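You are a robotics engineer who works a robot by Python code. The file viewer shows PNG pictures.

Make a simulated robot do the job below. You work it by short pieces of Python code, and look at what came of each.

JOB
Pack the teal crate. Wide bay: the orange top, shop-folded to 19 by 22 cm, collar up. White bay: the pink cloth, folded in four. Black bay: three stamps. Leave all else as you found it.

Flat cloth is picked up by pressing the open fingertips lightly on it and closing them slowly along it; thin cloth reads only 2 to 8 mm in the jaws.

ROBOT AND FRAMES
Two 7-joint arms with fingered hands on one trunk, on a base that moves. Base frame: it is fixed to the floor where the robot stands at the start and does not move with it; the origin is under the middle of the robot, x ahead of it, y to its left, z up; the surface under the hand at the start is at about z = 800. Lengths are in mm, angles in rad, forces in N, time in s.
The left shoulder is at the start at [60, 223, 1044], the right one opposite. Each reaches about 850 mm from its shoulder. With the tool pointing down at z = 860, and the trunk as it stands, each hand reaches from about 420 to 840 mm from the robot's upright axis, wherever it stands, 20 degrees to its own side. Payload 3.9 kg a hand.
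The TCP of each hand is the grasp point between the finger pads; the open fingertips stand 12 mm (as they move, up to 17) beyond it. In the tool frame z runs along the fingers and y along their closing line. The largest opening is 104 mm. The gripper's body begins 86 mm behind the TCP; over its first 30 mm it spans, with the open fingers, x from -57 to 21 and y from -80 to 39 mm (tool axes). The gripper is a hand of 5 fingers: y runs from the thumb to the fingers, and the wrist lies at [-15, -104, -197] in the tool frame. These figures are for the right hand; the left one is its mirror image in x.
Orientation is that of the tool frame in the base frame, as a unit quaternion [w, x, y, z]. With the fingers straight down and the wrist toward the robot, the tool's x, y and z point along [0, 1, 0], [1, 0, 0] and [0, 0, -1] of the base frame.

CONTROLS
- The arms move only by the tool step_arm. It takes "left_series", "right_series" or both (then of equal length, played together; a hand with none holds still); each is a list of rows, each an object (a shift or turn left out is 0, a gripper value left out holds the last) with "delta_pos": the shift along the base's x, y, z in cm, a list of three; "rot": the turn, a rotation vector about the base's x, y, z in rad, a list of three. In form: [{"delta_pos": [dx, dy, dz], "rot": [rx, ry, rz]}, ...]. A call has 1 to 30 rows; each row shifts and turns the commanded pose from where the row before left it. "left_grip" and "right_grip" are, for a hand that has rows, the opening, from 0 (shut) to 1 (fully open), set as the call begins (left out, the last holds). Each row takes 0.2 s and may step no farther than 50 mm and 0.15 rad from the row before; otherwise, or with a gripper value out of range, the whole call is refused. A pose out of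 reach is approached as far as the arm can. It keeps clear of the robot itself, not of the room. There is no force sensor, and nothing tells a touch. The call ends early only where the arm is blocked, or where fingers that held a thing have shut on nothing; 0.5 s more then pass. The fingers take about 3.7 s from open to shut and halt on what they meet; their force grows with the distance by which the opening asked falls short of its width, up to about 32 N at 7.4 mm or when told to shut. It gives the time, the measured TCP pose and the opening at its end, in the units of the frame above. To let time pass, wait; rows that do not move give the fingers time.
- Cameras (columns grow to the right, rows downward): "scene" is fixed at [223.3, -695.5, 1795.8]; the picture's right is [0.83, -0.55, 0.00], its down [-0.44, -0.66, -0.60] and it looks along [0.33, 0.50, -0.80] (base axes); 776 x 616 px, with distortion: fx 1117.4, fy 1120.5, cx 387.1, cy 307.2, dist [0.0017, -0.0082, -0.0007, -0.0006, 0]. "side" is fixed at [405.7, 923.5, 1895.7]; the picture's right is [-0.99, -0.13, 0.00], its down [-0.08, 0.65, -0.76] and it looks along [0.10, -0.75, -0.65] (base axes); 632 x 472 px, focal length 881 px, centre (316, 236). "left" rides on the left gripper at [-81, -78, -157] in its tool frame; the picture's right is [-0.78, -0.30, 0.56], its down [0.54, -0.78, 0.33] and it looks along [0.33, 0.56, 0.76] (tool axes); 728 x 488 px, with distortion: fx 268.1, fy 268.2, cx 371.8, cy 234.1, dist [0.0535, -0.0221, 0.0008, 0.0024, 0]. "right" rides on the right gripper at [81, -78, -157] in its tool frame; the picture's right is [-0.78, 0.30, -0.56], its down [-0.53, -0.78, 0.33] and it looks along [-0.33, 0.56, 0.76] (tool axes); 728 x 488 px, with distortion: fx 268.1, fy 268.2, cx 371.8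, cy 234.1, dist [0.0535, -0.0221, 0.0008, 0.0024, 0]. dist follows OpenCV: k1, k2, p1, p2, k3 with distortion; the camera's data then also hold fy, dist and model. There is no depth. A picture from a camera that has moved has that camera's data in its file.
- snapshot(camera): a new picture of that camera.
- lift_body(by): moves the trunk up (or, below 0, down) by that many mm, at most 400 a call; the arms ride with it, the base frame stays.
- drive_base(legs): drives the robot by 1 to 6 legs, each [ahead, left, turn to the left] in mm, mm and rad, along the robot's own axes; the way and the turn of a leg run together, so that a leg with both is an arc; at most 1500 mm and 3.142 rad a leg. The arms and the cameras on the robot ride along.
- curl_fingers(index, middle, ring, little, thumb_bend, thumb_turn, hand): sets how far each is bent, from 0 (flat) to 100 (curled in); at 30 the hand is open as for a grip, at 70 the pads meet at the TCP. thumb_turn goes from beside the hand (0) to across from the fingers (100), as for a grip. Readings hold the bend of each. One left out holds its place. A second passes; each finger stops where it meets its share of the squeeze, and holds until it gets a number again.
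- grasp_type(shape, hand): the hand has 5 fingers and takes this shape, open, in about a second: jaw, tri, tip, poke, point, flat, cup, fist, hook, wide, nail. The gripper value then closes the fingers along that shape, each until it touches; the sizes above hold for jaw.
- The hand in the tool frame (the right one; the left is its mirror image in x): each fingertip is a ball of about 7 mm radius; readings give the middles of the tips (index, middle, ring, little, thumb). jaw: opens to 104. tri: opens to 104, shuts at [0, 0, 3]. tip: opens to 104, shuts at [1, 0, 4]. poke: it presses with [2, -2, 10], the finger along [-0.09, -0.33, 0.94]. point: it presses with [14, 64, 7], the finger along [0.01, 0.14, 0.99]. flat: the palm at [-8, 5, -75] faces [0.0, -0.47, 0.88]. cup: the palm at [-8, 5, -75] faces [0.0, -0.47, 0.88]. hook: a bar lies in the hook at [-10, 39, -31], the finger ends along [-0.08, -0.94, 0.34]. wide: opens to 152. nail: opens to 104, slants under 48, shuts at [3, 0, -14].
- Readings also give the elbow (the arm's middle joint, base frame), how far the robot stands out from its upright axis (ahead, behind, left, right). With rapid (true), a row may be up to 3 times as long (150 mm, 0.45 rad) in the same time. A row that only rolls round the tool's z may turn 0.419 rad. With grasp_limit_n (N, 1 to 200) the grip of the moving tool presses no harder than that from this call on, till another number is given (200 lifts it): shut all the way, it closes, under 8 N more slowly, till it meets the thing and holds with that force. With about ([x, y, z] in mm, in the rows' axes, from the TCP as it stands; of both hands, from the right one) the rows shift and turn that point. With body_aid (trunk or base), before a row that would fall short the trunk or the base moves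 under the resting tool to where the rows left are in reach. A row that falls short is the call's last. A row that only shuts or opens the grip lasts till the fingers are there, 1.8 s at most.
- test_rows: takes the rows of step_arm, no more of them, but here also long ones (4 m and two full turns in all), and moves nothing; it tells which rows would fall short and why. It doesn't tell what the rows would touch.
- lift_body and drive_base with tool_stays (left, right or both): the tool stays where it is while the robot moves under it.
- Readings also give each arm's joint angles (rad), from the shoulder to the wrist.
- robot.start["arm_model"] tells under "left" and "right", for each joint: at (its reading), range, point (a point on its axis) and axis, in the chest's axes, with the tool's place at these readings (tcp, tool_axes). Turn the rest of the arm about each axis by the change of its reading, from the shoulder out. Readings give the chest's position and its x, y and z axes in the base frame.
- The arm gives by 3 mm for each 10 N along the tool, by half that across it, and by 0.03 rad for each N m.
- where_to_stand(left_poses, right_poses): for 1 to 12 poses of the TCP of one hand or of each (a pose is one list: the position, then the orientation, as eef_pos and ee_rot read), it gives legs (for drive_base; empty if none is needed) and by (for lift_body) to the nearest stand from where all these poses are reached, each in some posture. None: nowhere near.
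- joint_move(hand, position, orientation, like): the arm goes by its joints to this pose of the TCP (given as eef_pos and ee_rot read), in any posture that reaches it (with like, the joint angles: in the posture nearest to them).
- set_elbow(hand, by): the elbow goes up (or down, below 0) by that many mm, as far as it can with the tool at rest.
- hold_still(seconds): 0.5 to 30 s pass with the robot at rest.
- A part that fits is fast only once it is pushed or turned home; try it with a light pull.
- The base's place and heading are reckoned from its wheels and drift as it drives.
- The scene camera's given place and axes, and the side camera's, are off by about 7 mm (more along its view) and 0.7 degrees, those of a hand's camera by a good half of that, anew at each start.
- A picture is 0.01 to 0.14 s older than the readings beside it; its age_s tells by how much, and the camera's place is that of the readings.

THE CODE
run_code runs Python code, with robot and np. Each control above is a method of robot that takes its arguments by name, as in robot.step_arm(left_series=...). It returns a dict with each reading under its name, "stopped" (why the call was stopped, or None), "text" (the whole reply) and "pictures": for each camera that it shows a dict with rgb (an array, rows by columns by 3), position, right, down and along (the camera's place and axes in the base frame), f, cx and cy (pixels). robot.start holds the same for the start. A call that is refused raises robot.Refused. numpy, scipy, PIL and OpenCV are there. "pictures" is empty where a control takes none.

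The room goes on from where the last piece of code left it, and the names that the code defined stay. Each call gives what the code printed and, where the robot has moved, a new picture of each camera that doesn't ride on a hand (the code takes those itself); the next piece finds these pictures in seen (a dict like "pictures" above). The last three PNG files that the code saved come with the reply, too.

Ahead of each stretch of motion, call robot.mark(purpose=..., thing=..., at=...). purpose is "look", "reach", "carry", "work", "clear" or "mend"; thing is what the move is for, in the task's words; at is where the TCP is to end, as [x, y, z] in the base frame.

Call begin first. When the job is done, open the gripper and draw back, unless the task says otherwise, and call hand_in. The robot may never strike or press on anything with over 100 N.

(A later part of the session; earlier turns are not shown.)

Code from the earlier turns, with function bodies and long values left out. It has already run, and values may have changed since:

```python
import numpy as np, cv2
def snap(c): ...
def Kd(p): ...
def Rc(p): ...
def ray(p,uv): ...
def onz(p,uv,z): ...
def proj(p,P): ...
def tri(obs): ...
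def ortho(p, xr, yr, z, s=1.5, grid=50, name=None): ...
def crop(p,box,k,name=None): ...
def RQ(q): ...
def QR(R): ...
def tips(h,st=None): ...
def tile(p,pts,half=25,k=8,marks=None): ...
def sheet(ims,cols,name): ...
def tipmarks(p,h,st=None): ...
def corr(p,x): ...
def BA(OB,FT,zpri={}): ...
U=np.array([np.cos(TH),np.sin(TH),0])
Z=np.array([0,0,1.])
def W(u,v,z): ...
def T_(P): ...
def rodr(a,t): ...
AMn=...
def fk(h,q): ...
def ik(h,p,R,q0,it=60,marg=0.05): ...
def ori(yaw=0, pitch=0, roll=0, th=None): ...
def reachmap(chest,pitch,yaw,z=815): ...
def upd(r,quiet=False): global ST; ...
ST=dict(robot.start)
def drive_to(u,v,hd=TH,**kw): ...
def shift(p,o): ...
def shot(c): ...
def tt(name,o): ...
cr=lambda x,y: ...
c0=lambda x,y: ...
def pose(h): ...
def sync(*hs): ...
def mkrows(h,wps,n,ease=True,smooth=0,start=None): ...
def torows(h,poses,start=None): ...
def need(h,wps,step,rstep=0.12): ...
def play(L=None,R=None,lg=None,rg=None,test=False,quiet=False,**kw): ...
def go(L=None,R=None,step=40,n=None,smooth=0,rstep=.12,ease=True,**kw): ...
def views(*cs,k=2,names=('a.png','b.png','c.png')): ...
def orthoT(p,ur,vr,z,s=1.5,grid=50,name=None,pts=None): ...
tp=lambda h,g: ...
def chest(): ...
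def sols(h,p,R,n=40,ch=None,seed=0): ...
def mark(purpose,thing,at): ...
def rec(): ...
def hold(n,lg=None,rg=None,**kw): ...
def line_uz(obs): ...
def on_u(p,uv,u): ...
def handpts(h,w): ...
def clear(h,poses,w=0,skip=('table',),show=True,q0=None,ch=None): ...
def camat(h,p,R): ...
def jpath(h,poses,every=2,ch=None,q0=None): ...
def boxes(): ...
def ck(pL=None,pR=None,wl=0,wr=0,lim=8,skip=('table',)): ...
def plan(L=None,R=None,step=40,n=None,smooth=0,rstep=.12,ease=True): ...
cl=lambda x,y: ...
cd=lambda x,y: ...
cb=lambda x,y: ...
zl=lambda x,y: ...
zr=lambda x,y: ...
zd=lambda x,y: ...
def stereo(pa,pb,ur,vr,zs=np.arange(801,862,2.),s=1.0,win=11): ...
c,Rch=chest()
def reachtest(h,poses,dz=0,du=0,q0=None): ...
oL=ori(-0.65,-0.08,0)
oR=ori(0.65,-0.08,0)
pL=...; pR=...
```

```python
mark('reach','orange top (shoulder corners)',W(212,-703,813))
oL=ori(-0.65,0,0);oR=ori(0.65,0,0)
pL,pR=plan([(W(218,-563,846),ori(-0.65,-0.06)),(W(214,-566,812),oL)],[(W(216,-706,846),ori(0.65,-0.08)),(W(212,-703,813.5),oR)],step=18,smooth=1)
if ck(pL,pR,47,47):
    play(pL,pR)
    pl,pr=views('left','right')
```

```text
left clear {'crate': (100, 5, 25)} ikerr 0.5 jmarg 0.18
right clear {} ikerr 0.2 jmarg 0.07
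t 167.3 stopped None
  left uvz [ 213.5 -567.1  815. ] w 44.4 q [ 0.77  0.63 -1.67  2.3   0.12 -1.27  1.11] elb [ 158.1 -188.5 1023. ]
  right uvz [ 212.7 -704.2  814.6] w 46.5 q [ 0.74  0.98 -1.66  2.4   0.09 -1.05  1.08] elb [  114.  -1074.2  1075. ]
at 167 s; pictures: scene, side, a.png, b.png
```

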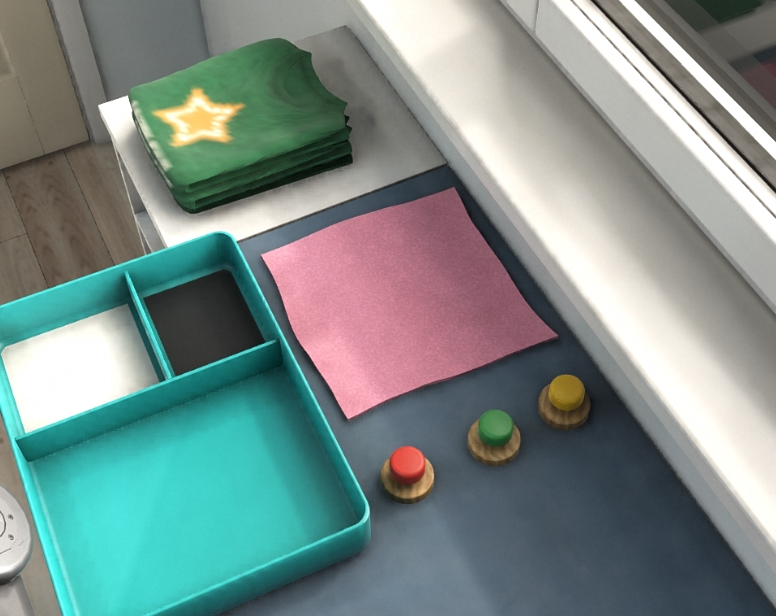

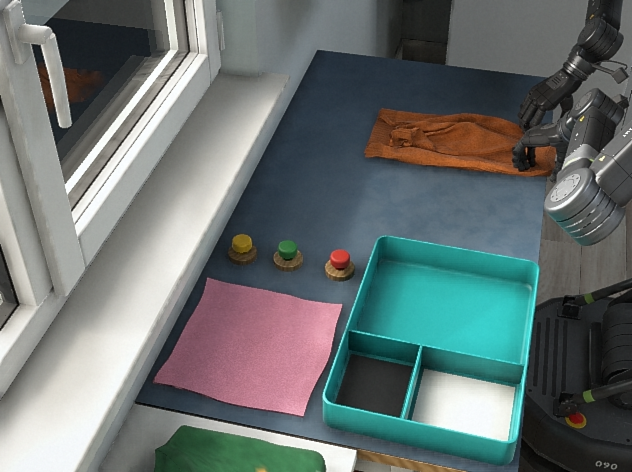

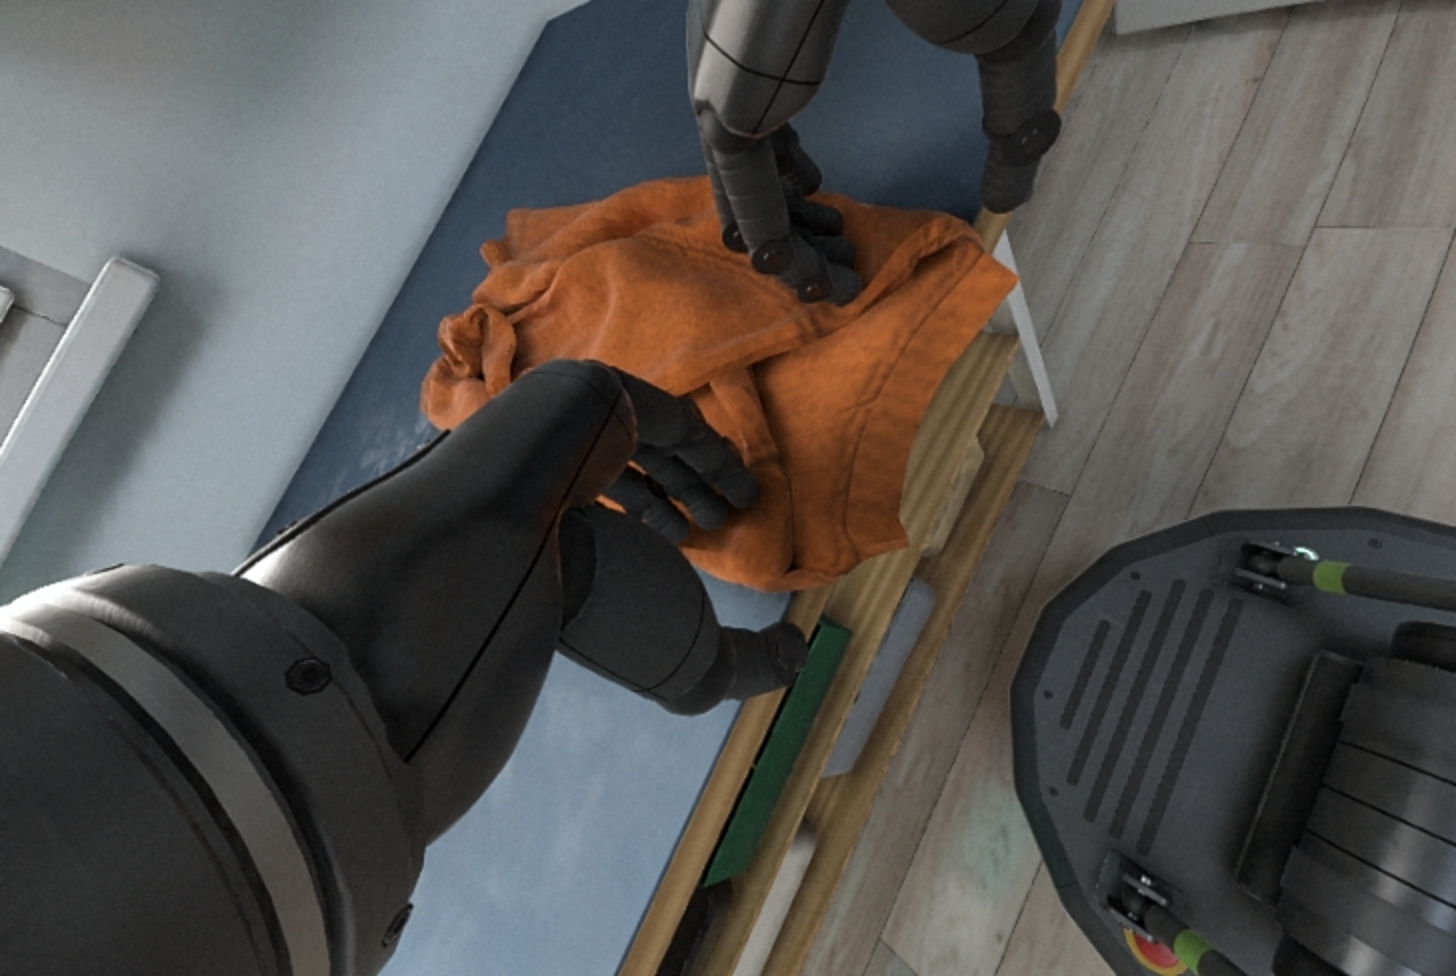

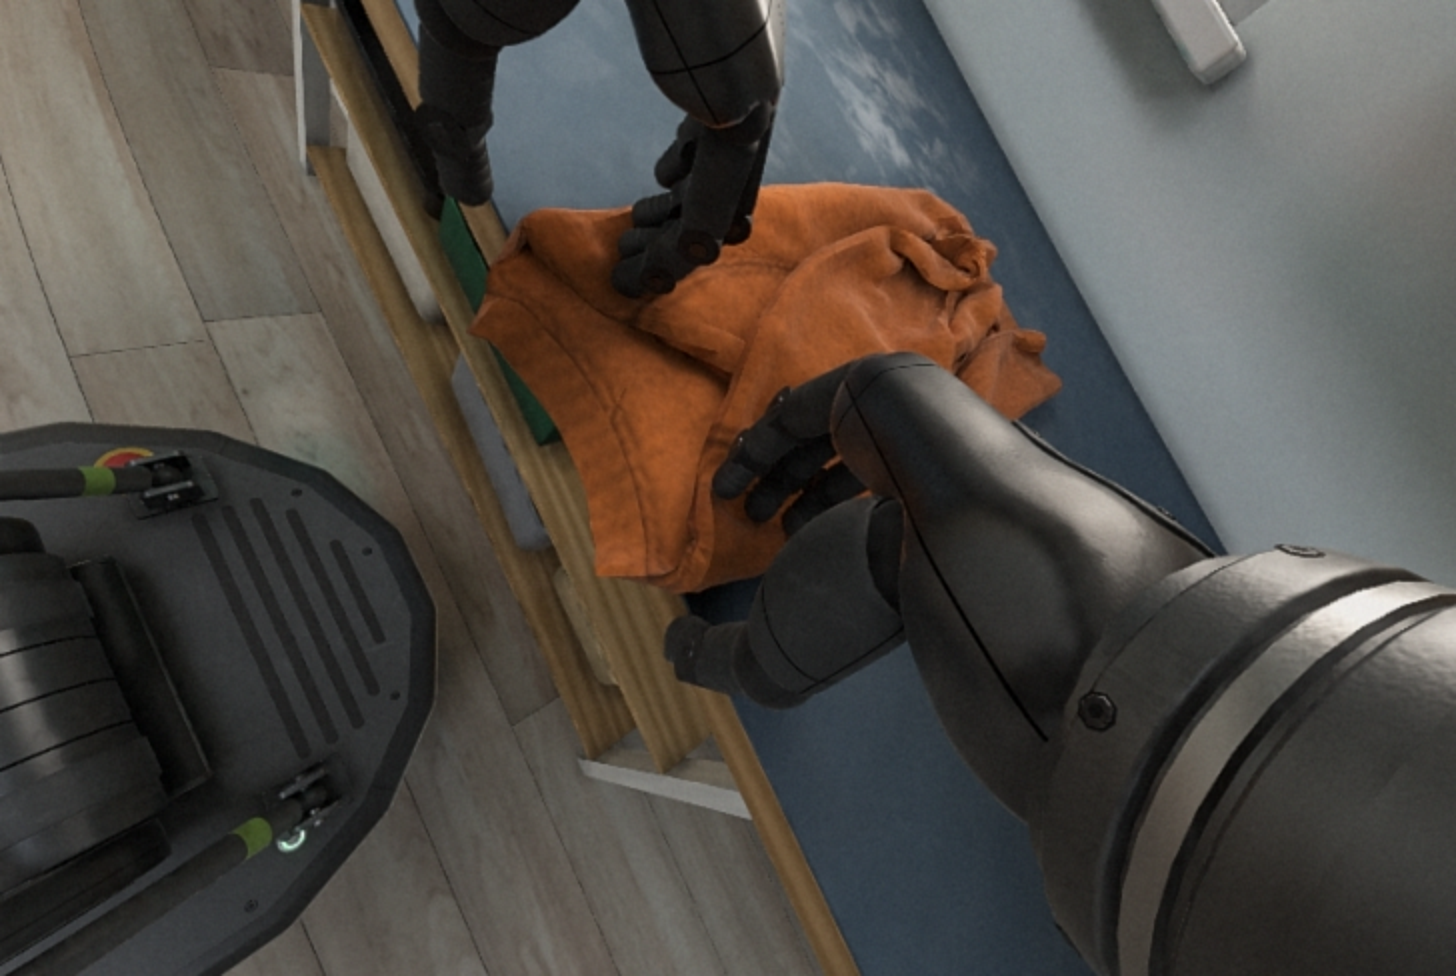

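```python
hold(2,lg=0,rg=0);rec()
pl,pr=views('left','right')
a=orthoT(pl,(130,640),(-800,-480),812,s=2.4);b=orthoT(pr,(130,640),(-800,-480),812,s=2.4);sheet([a,b],2,'c.png')
```

```text
t 170.8 stopped None
  left uvz [ 212.2 -567.7  815.6] w 0.0 q [ 0.77  0.63 -1.67  2.3   0.12 -1.26  1.11] elb [ 158.1 -188.5 1023. ]
  right uvz [ 212.1 -702.5  815.8] w 0.0 q [ 0.74  0.98 -1.66  2.4   0.09 -1.05  1.08] elb [  114.8 -1073.1  1074. ]
  ! left off by [-1.8 -1.7  3.6] 0.007
left 0.0 [67.0, 72.0, 72.0, 72.0, 73.0, 100.0] [[-7.5, 9.2, 4.8], [12.8, 0.2, 2.7], [27.9, 0.5, -0.1], [43.5, 1.1, -11.6], [2.2, -0.8, 1.3]]
right 0.0 [67.0, 70.0, 72.0, 72.0, 70.0, 100.0] [[6.2, 6.4, 5.0], [-14.3, 5.8, 4.6], [-26.4, -1.0, 1.2], [-43.2, 1.2, -12.9], [-0.6, -7.2, 4.2]]
at 172 s; pictures: scene, side, a.png, b.png, c.png
```

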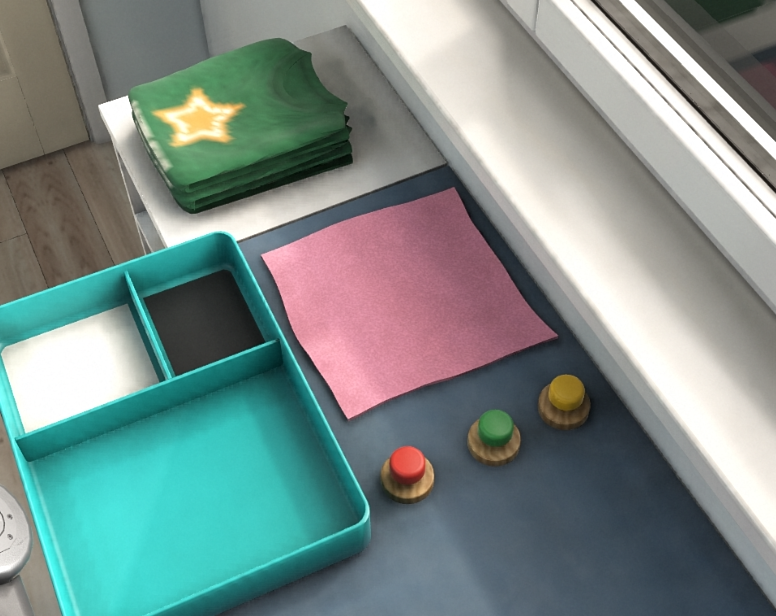

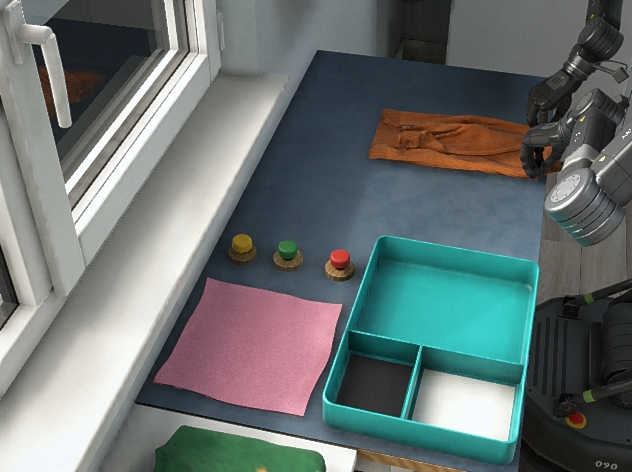

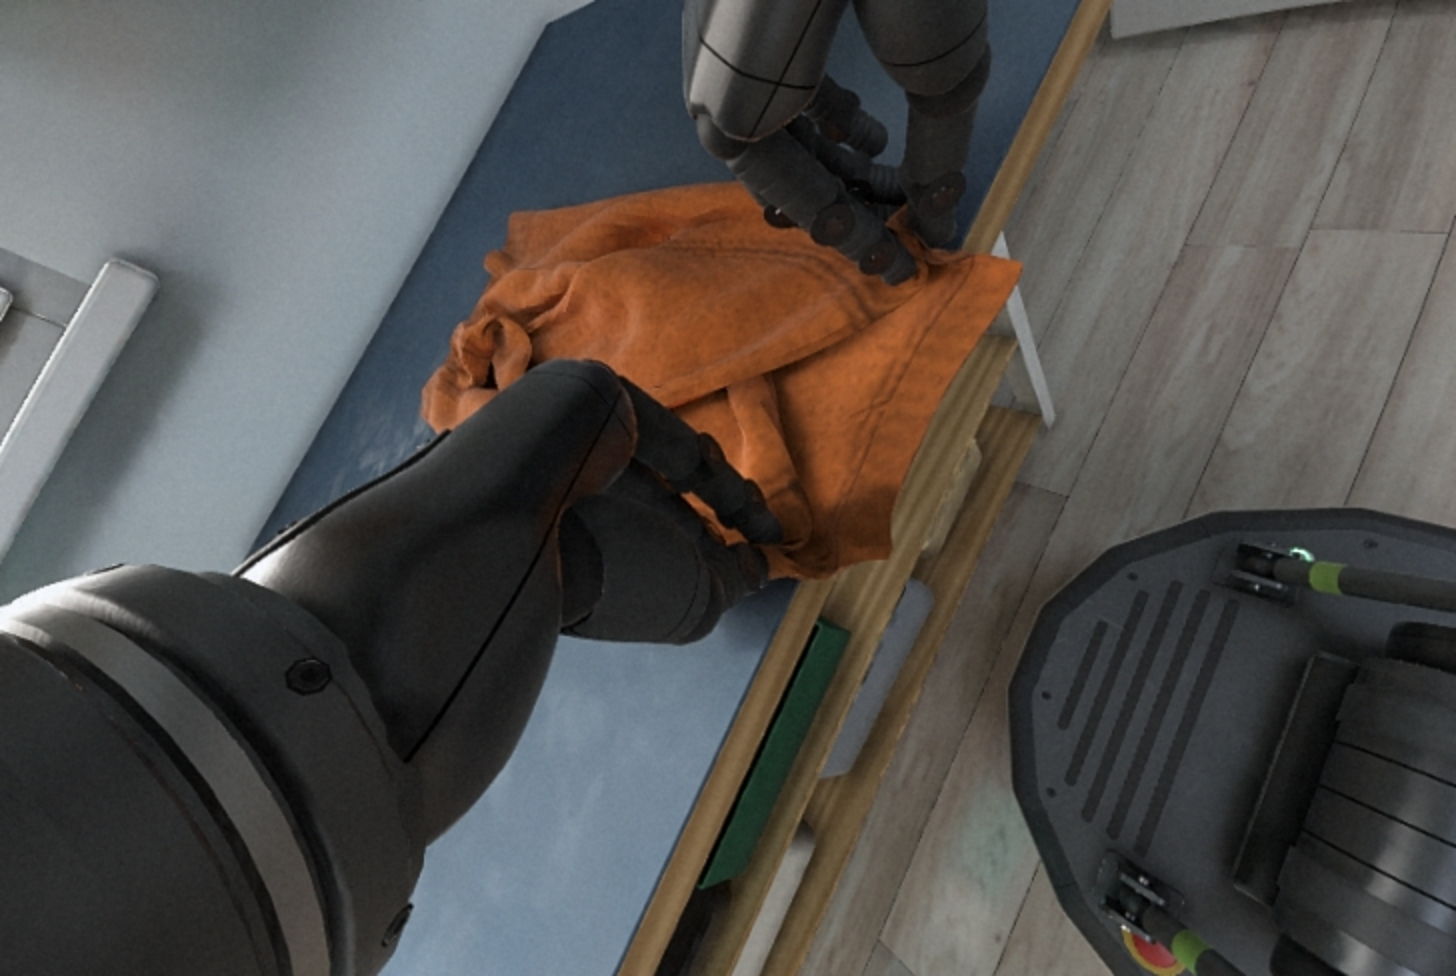

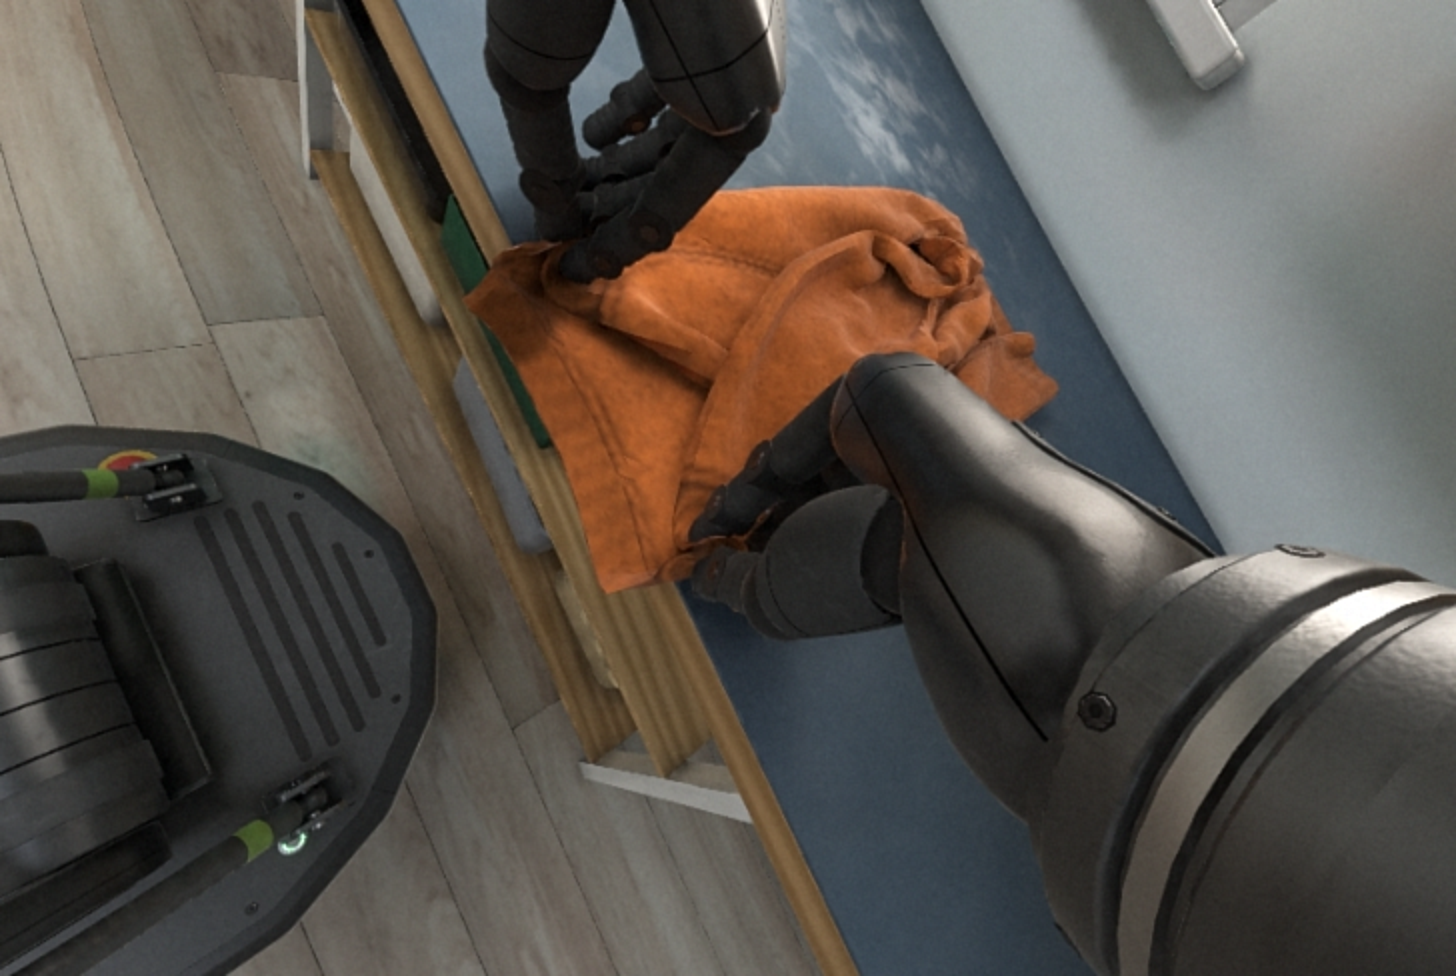

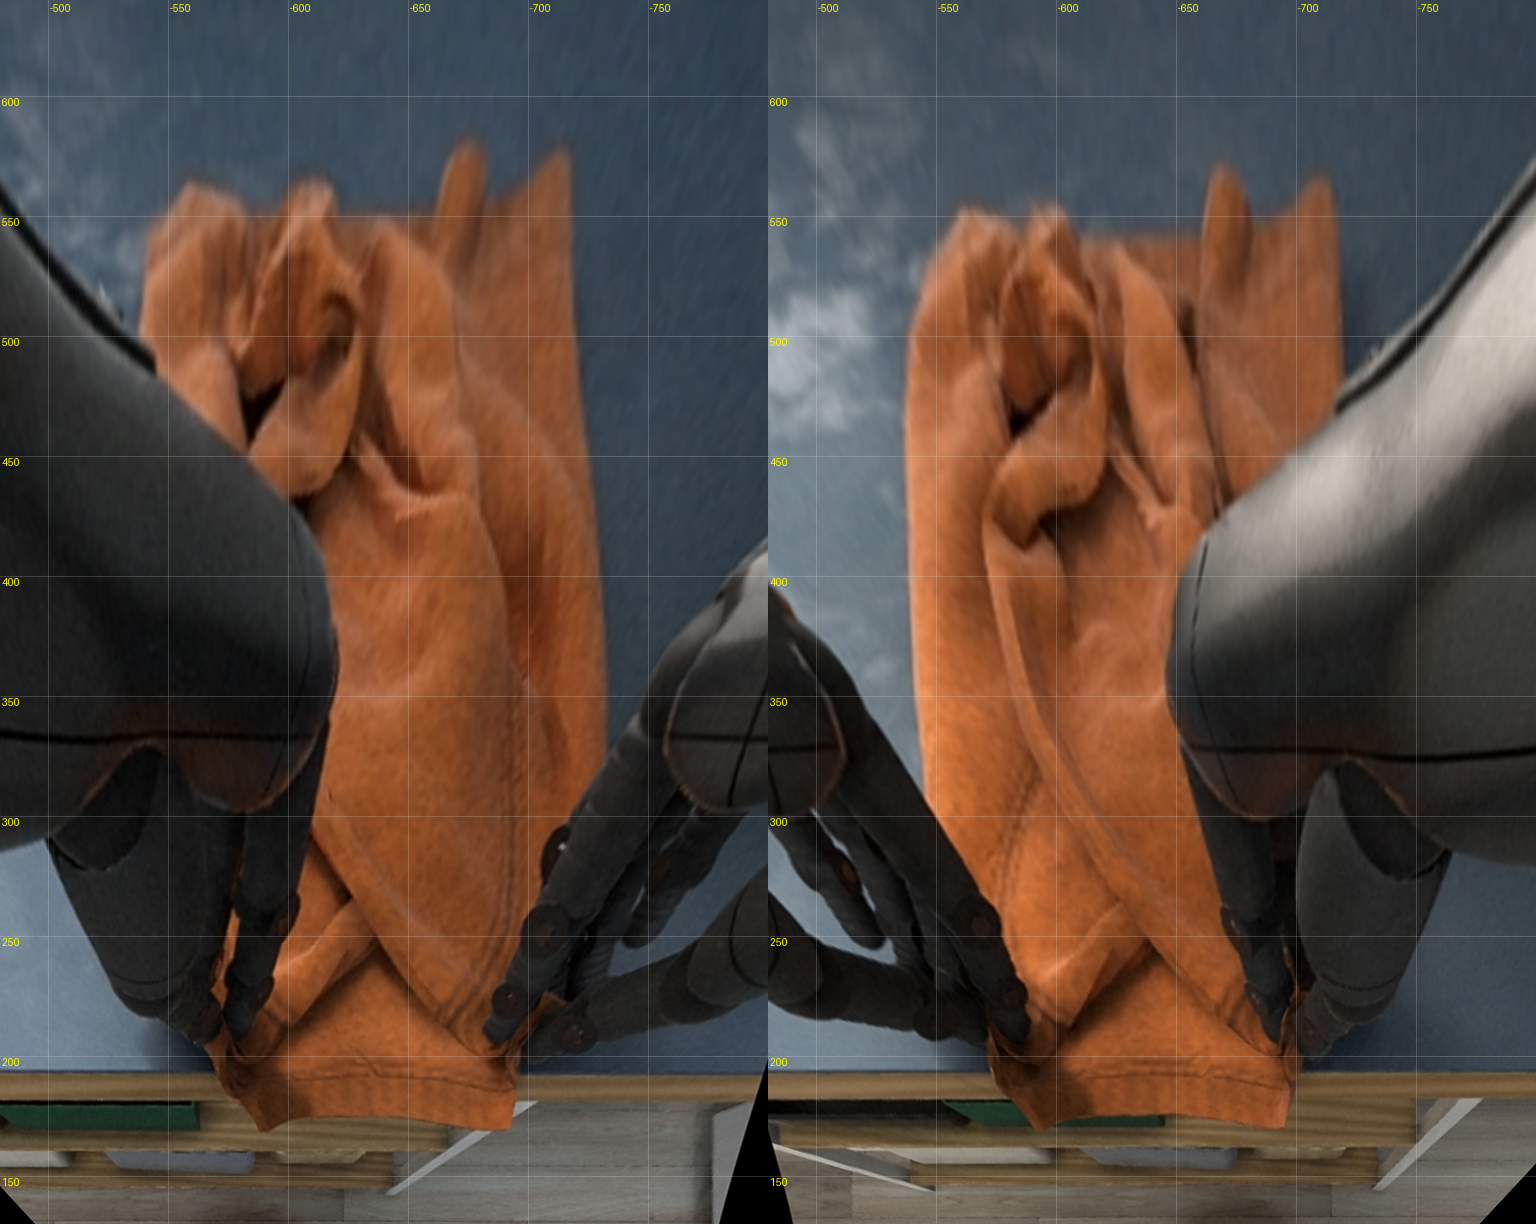

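```python
mark('work','orange top (fold in half)',W(576,-703,845))
def two(path,vl=-566,vr=-703,yaw=0.65):
    L=[];R=[]
    for t in path:
        u,z,pit=t[:3];y=t[3] if len(t)>3 else yaw
        L.append((W(u,vl,z-1.5),ori(-y,pit)));R.append((W(u,vr,z),ori(y,pit)))
    return L,R
L,R=two([(224,846,-.1),(262,900,-.18),(325,950,-.18),(400,968,-.18)])
pL,pR=plan(L,R,step=26,smooth=1)
print(len(pL))
if ck(pL,pR,0,0):
    play(pL,pR)
    pl,pr=views('left','right')
```

```text
11
left clear {'shelf': (87, 10, 2), 'crate': (105, 0, 25)} ikerr 0.3 jmarg 0.22
right clear {'shelf': (64, 10, 2)} ikerr 0.3 jmarg 0.1
t 174.7 stopped None
  left uvz [ 399.2 -566.9  967.3] w 0.0 q [ 1.24  0.48 -1.3   1.86  1.03 -1.39  0.65] elb [ 254.4 -231.6 1129. ]
  right uvz [ 400.5 -704.3  967.7] w 0.0 q [ 1.33  0.78 -1.4   1.97  1.16 -1.23  0.57] elb [  221.1 -1029.3  1166. ]
at 175 s; pictures: scene, side, a.png, b.png
```

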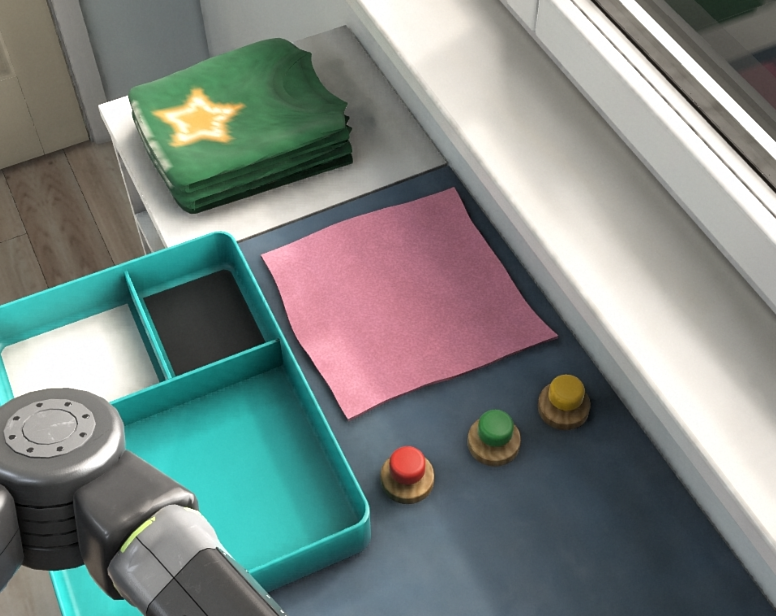

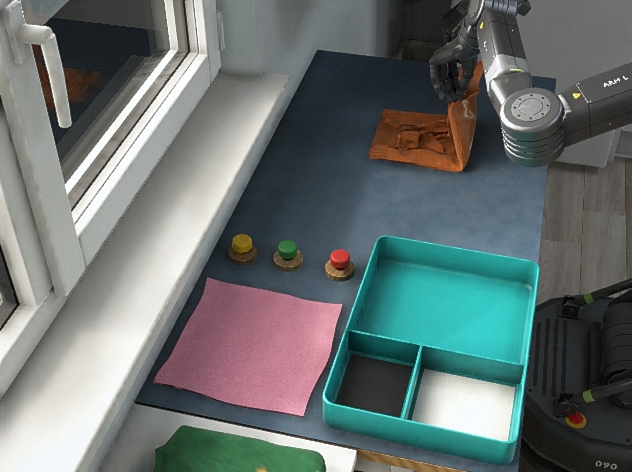

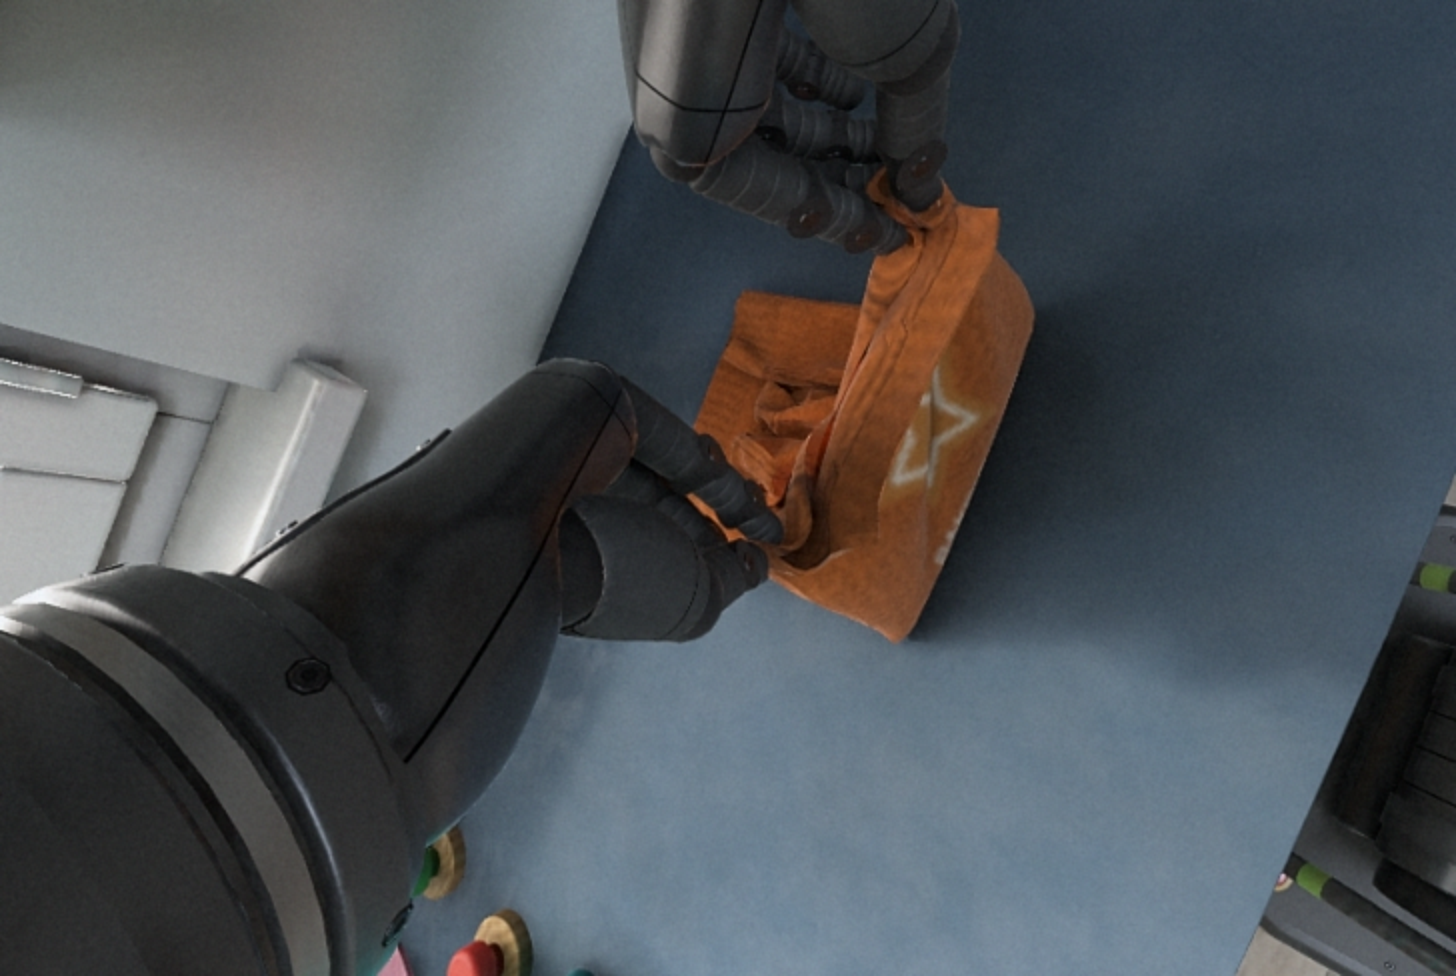

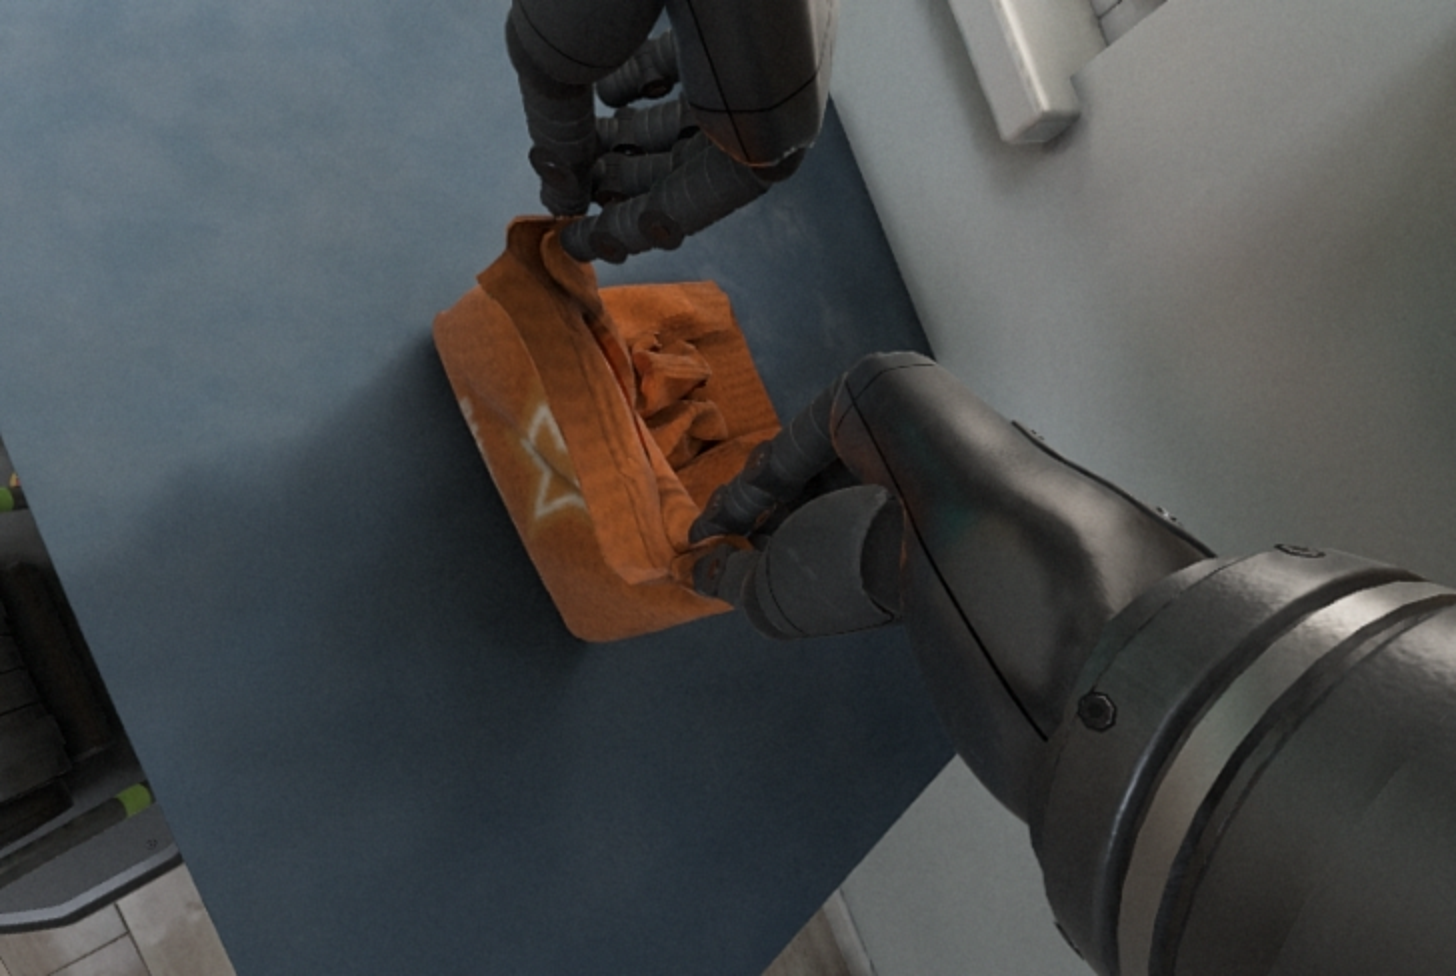

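```python
L,R=two([(455,948,-.18),(505,905,-.18),(542,866,-.18),(560,846,-.18)])
pL,pR=plan(L,R,step=22,smooth=1)
print(len(pL))
if ck(pL,pR,0,0):
    play(pL,pR)
    pl,pr=views('left','right')
    a=orthoT(pl,(330,660),(-800,-480),820,s=2.4);b=orthoT(pr,(330,660),(-800,-480),820,s=2.4);sheet([a,b],2,'c.png')
```

```text
11
left clear {'shelf': (44, 6, 20), 'sill': (102, 10, 1)} ikerr 0.4 jmarg 0.55
right clear {'shelf': (-2, 6, 20)} ikerr 0.4 jmarg 0.59
at 175 s; pictures: scene, side
```

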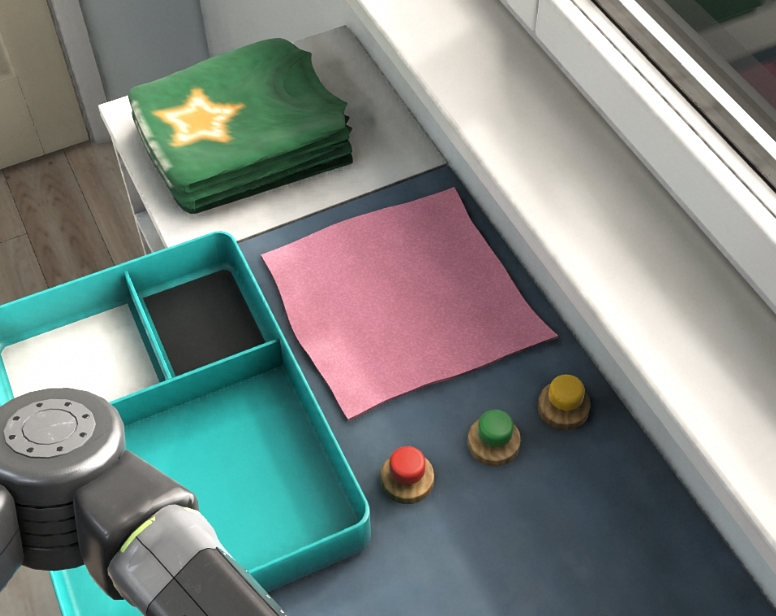

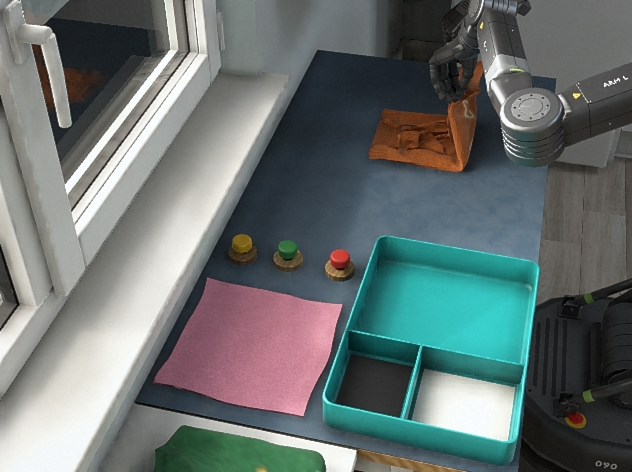

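```python
L,R=two([(450,945,-.1),(500,902,0),(538,864,0),(560,843,-.03)])
pL,pR=plan(L,R,step=22,smooth=1)
print(len(pL))
if ck(pL,pR,0,0,lim=18):
    play(pL,pR)
    pl,pr=views('left','right')
    a=orthoT(pl,(330,660),(-800,-480),820,s=2.4);b=orthoT(pr,(330,660),(-800,-480),820,s=2.4);sheet([a,b],2,'c.png')
```

```text
11
left clear {'shelf': (76, 2, 6), 'sill': (112, 10, 1)} ikerr 0.0 jmarg 0.66
right clear {'shelf': (35, 7, 20)} ikerr 0.5 jmarg 0.58
t 177.7 stopped None
  left uvz [ 559.7 -567.6  841.9] w 0.0 q [ 1.11  0.26 -1.31  1.08  1.02 -0.86  0.16] elb [ 259.9 -298.5 1083. ]
  right uvz [ 560.9 -704.1  842.4] w 0.0 q [ 1.16  0.51 -1.42  1.2   1.2  -0.77  0.08] elb [ 252.8 -953.7 1106. ]
at 180 s; pictures: scene, side, a.png, b.png, c.png
```

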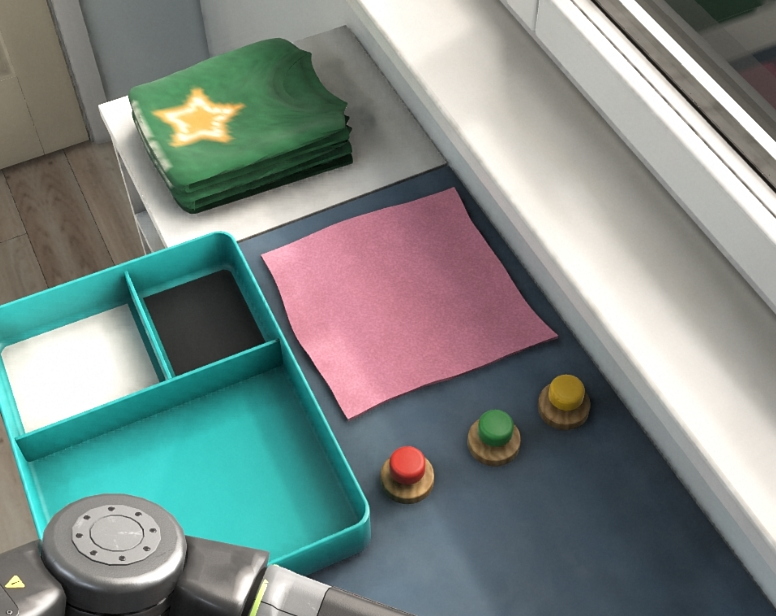

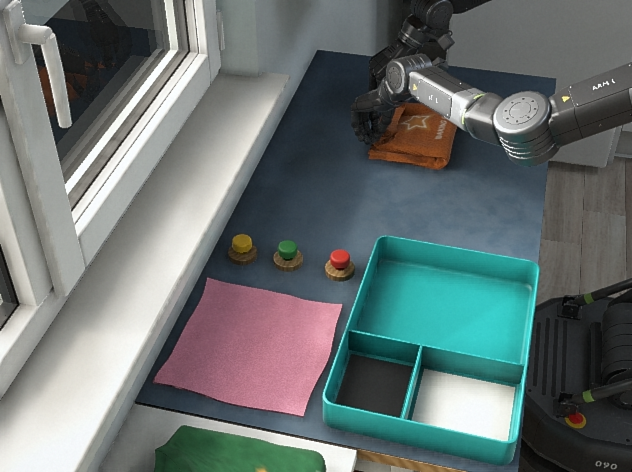

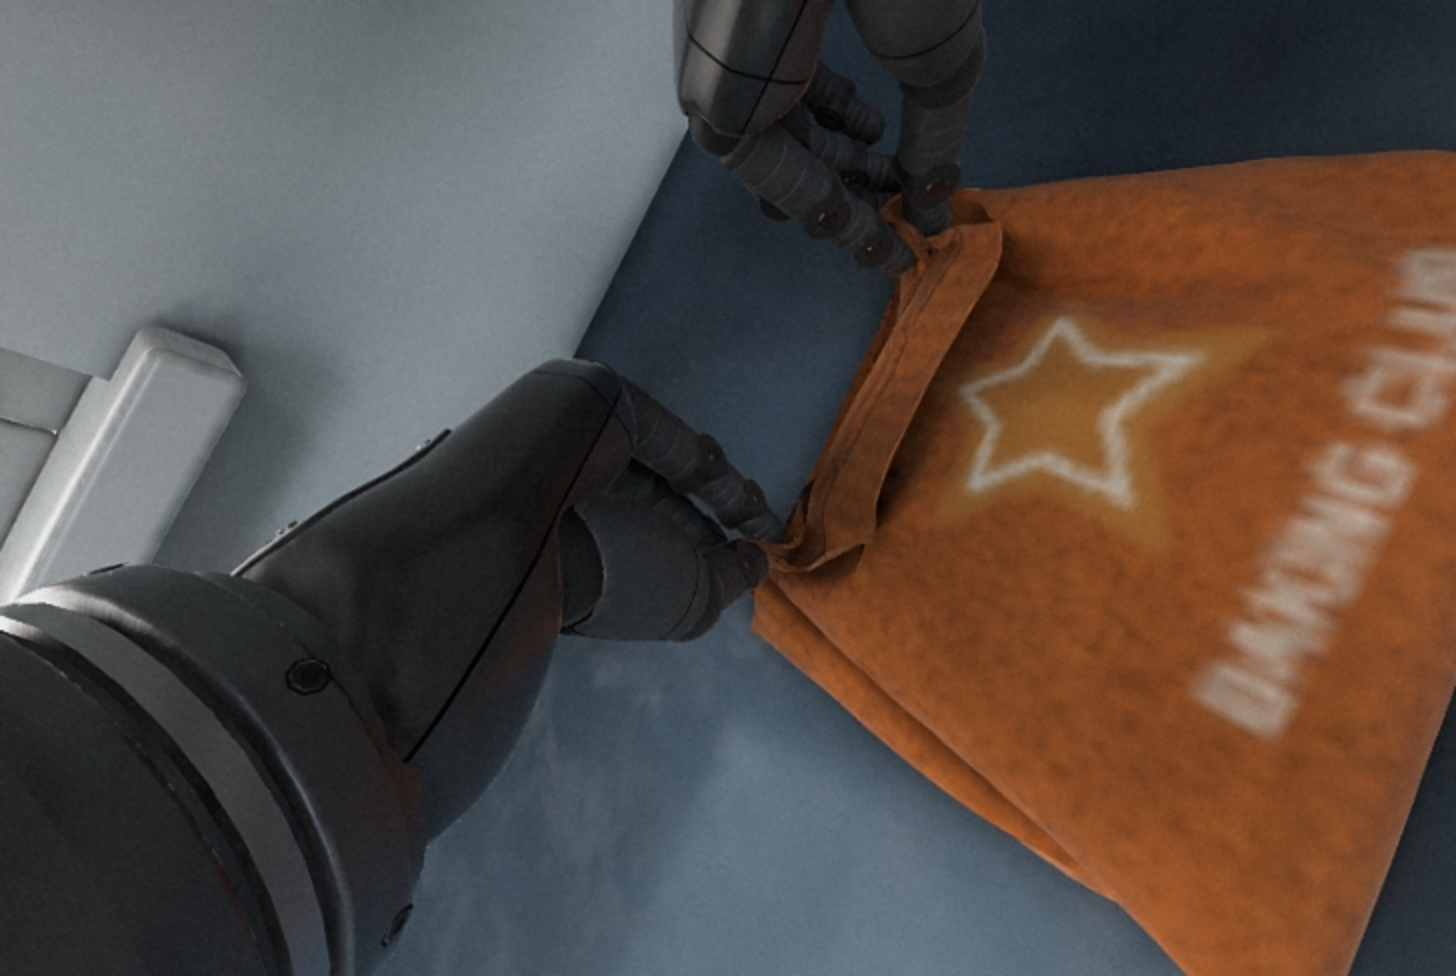

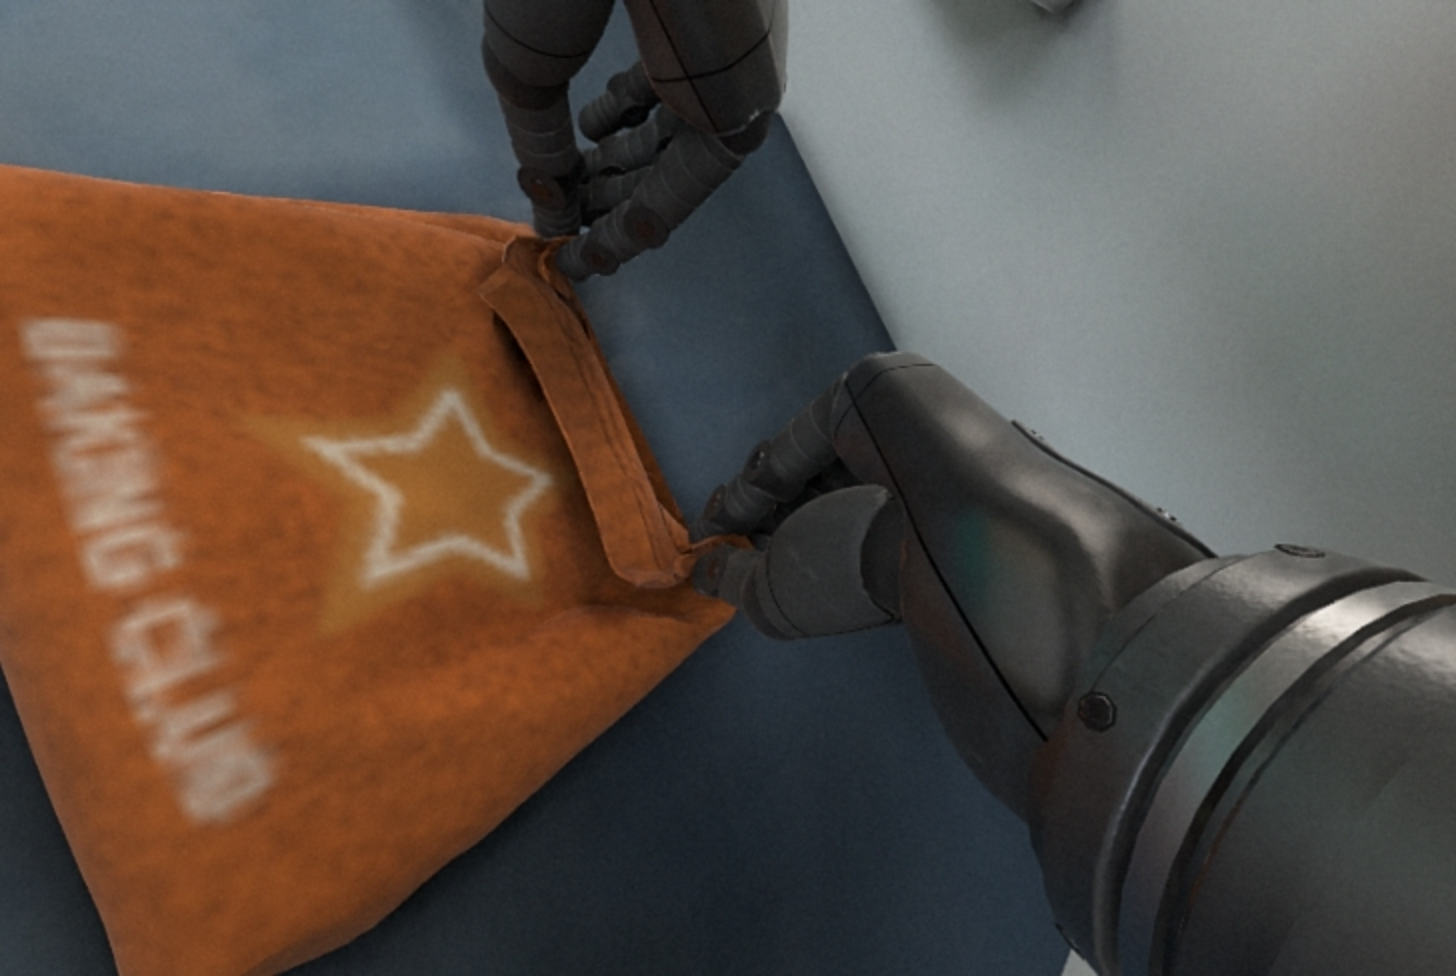

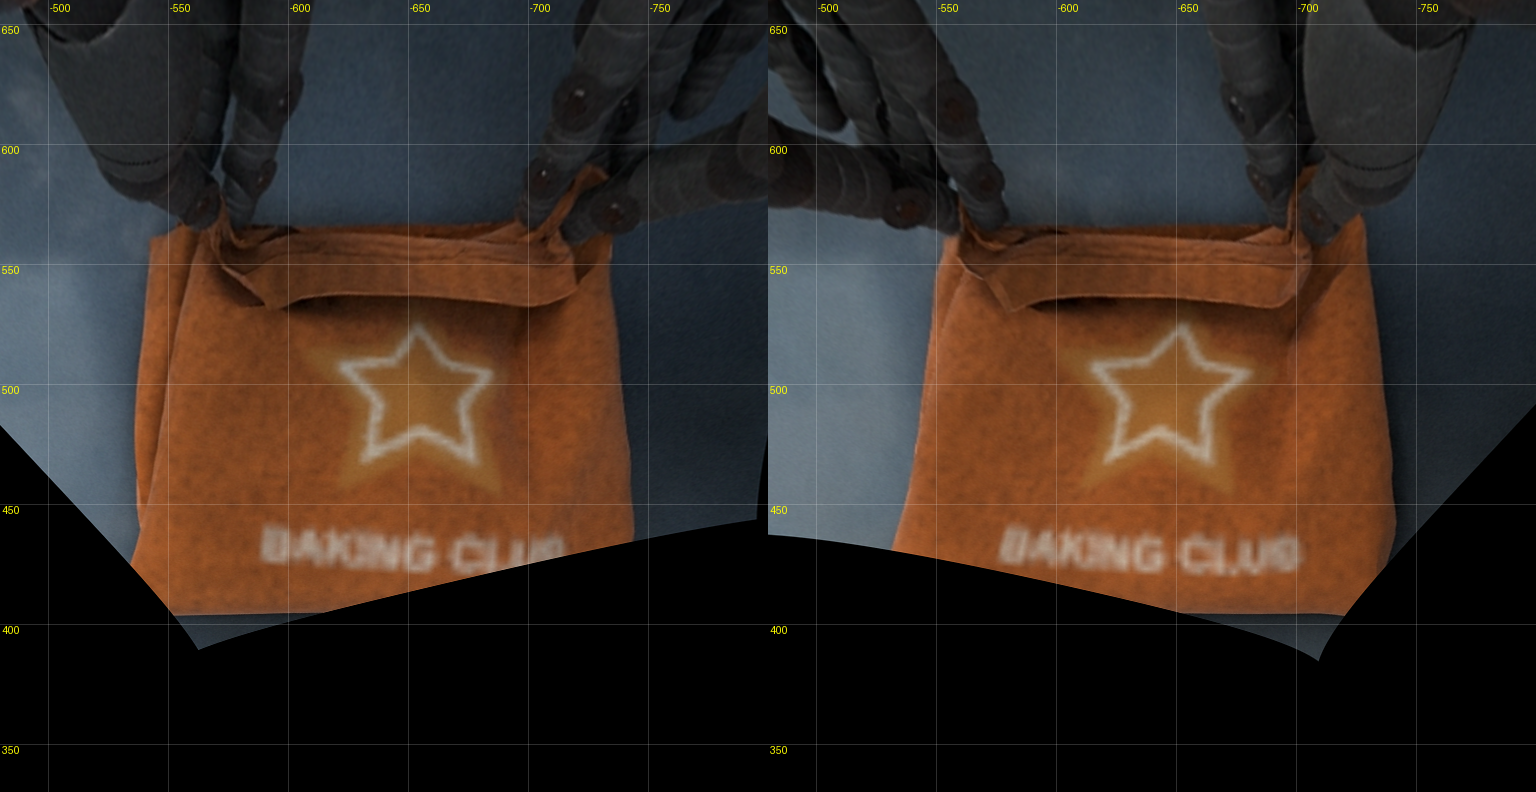

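```python
pd=shot('side')
crop(pd,(350,80,480,185),9,'a.png')
h=lambda x,y:(x/2,y/2)
for nm,a_,b_ in [('star top',(962,402),(549,484)),('star L',(971,490),(451,393)),('star R',(1060,320),(528,578)),('star BL',(1128,503),(305,440)),('star BR',(1200,358),(365,583)),('tipL',(862,545),(480,291)),('tipR',(1000,224),(632,582)),('B',(1235,715),(65,335))]:
    tt(nm,[(pl,h(*a_)),(pr,h(*b_))])
print(T_(pl['position']),T_(pr['position']))
```

```text
star top uvz [ 527.2 -653.4  809.3] [0.7, 0.7]
star L uvz [ 505.  -619.3  828.4] [0.2, 0.2]
star R uvz [ 504.  -682.2  823.5] [0.4, 0.4]
star BL uvz [ 466.4 -627.3  836.9] [0.1, 0.1]
star BR uvz [ 465.4 -667.3  839.8] [0.4, 0.4]
tipL uvz [ 525.9 -589.2  834.8] [0.7, 0.7]
tipR uvz [ 523.9 -697.3  849.4] [0.2, 0.2]
B uvz [ 434.3 -589.8  834.2] [0.3, 0.3]
[ 452.6 -584.8 1001.5] [ 457.  -689.8 1004. ]
at 181 s; pictures: a.png
```

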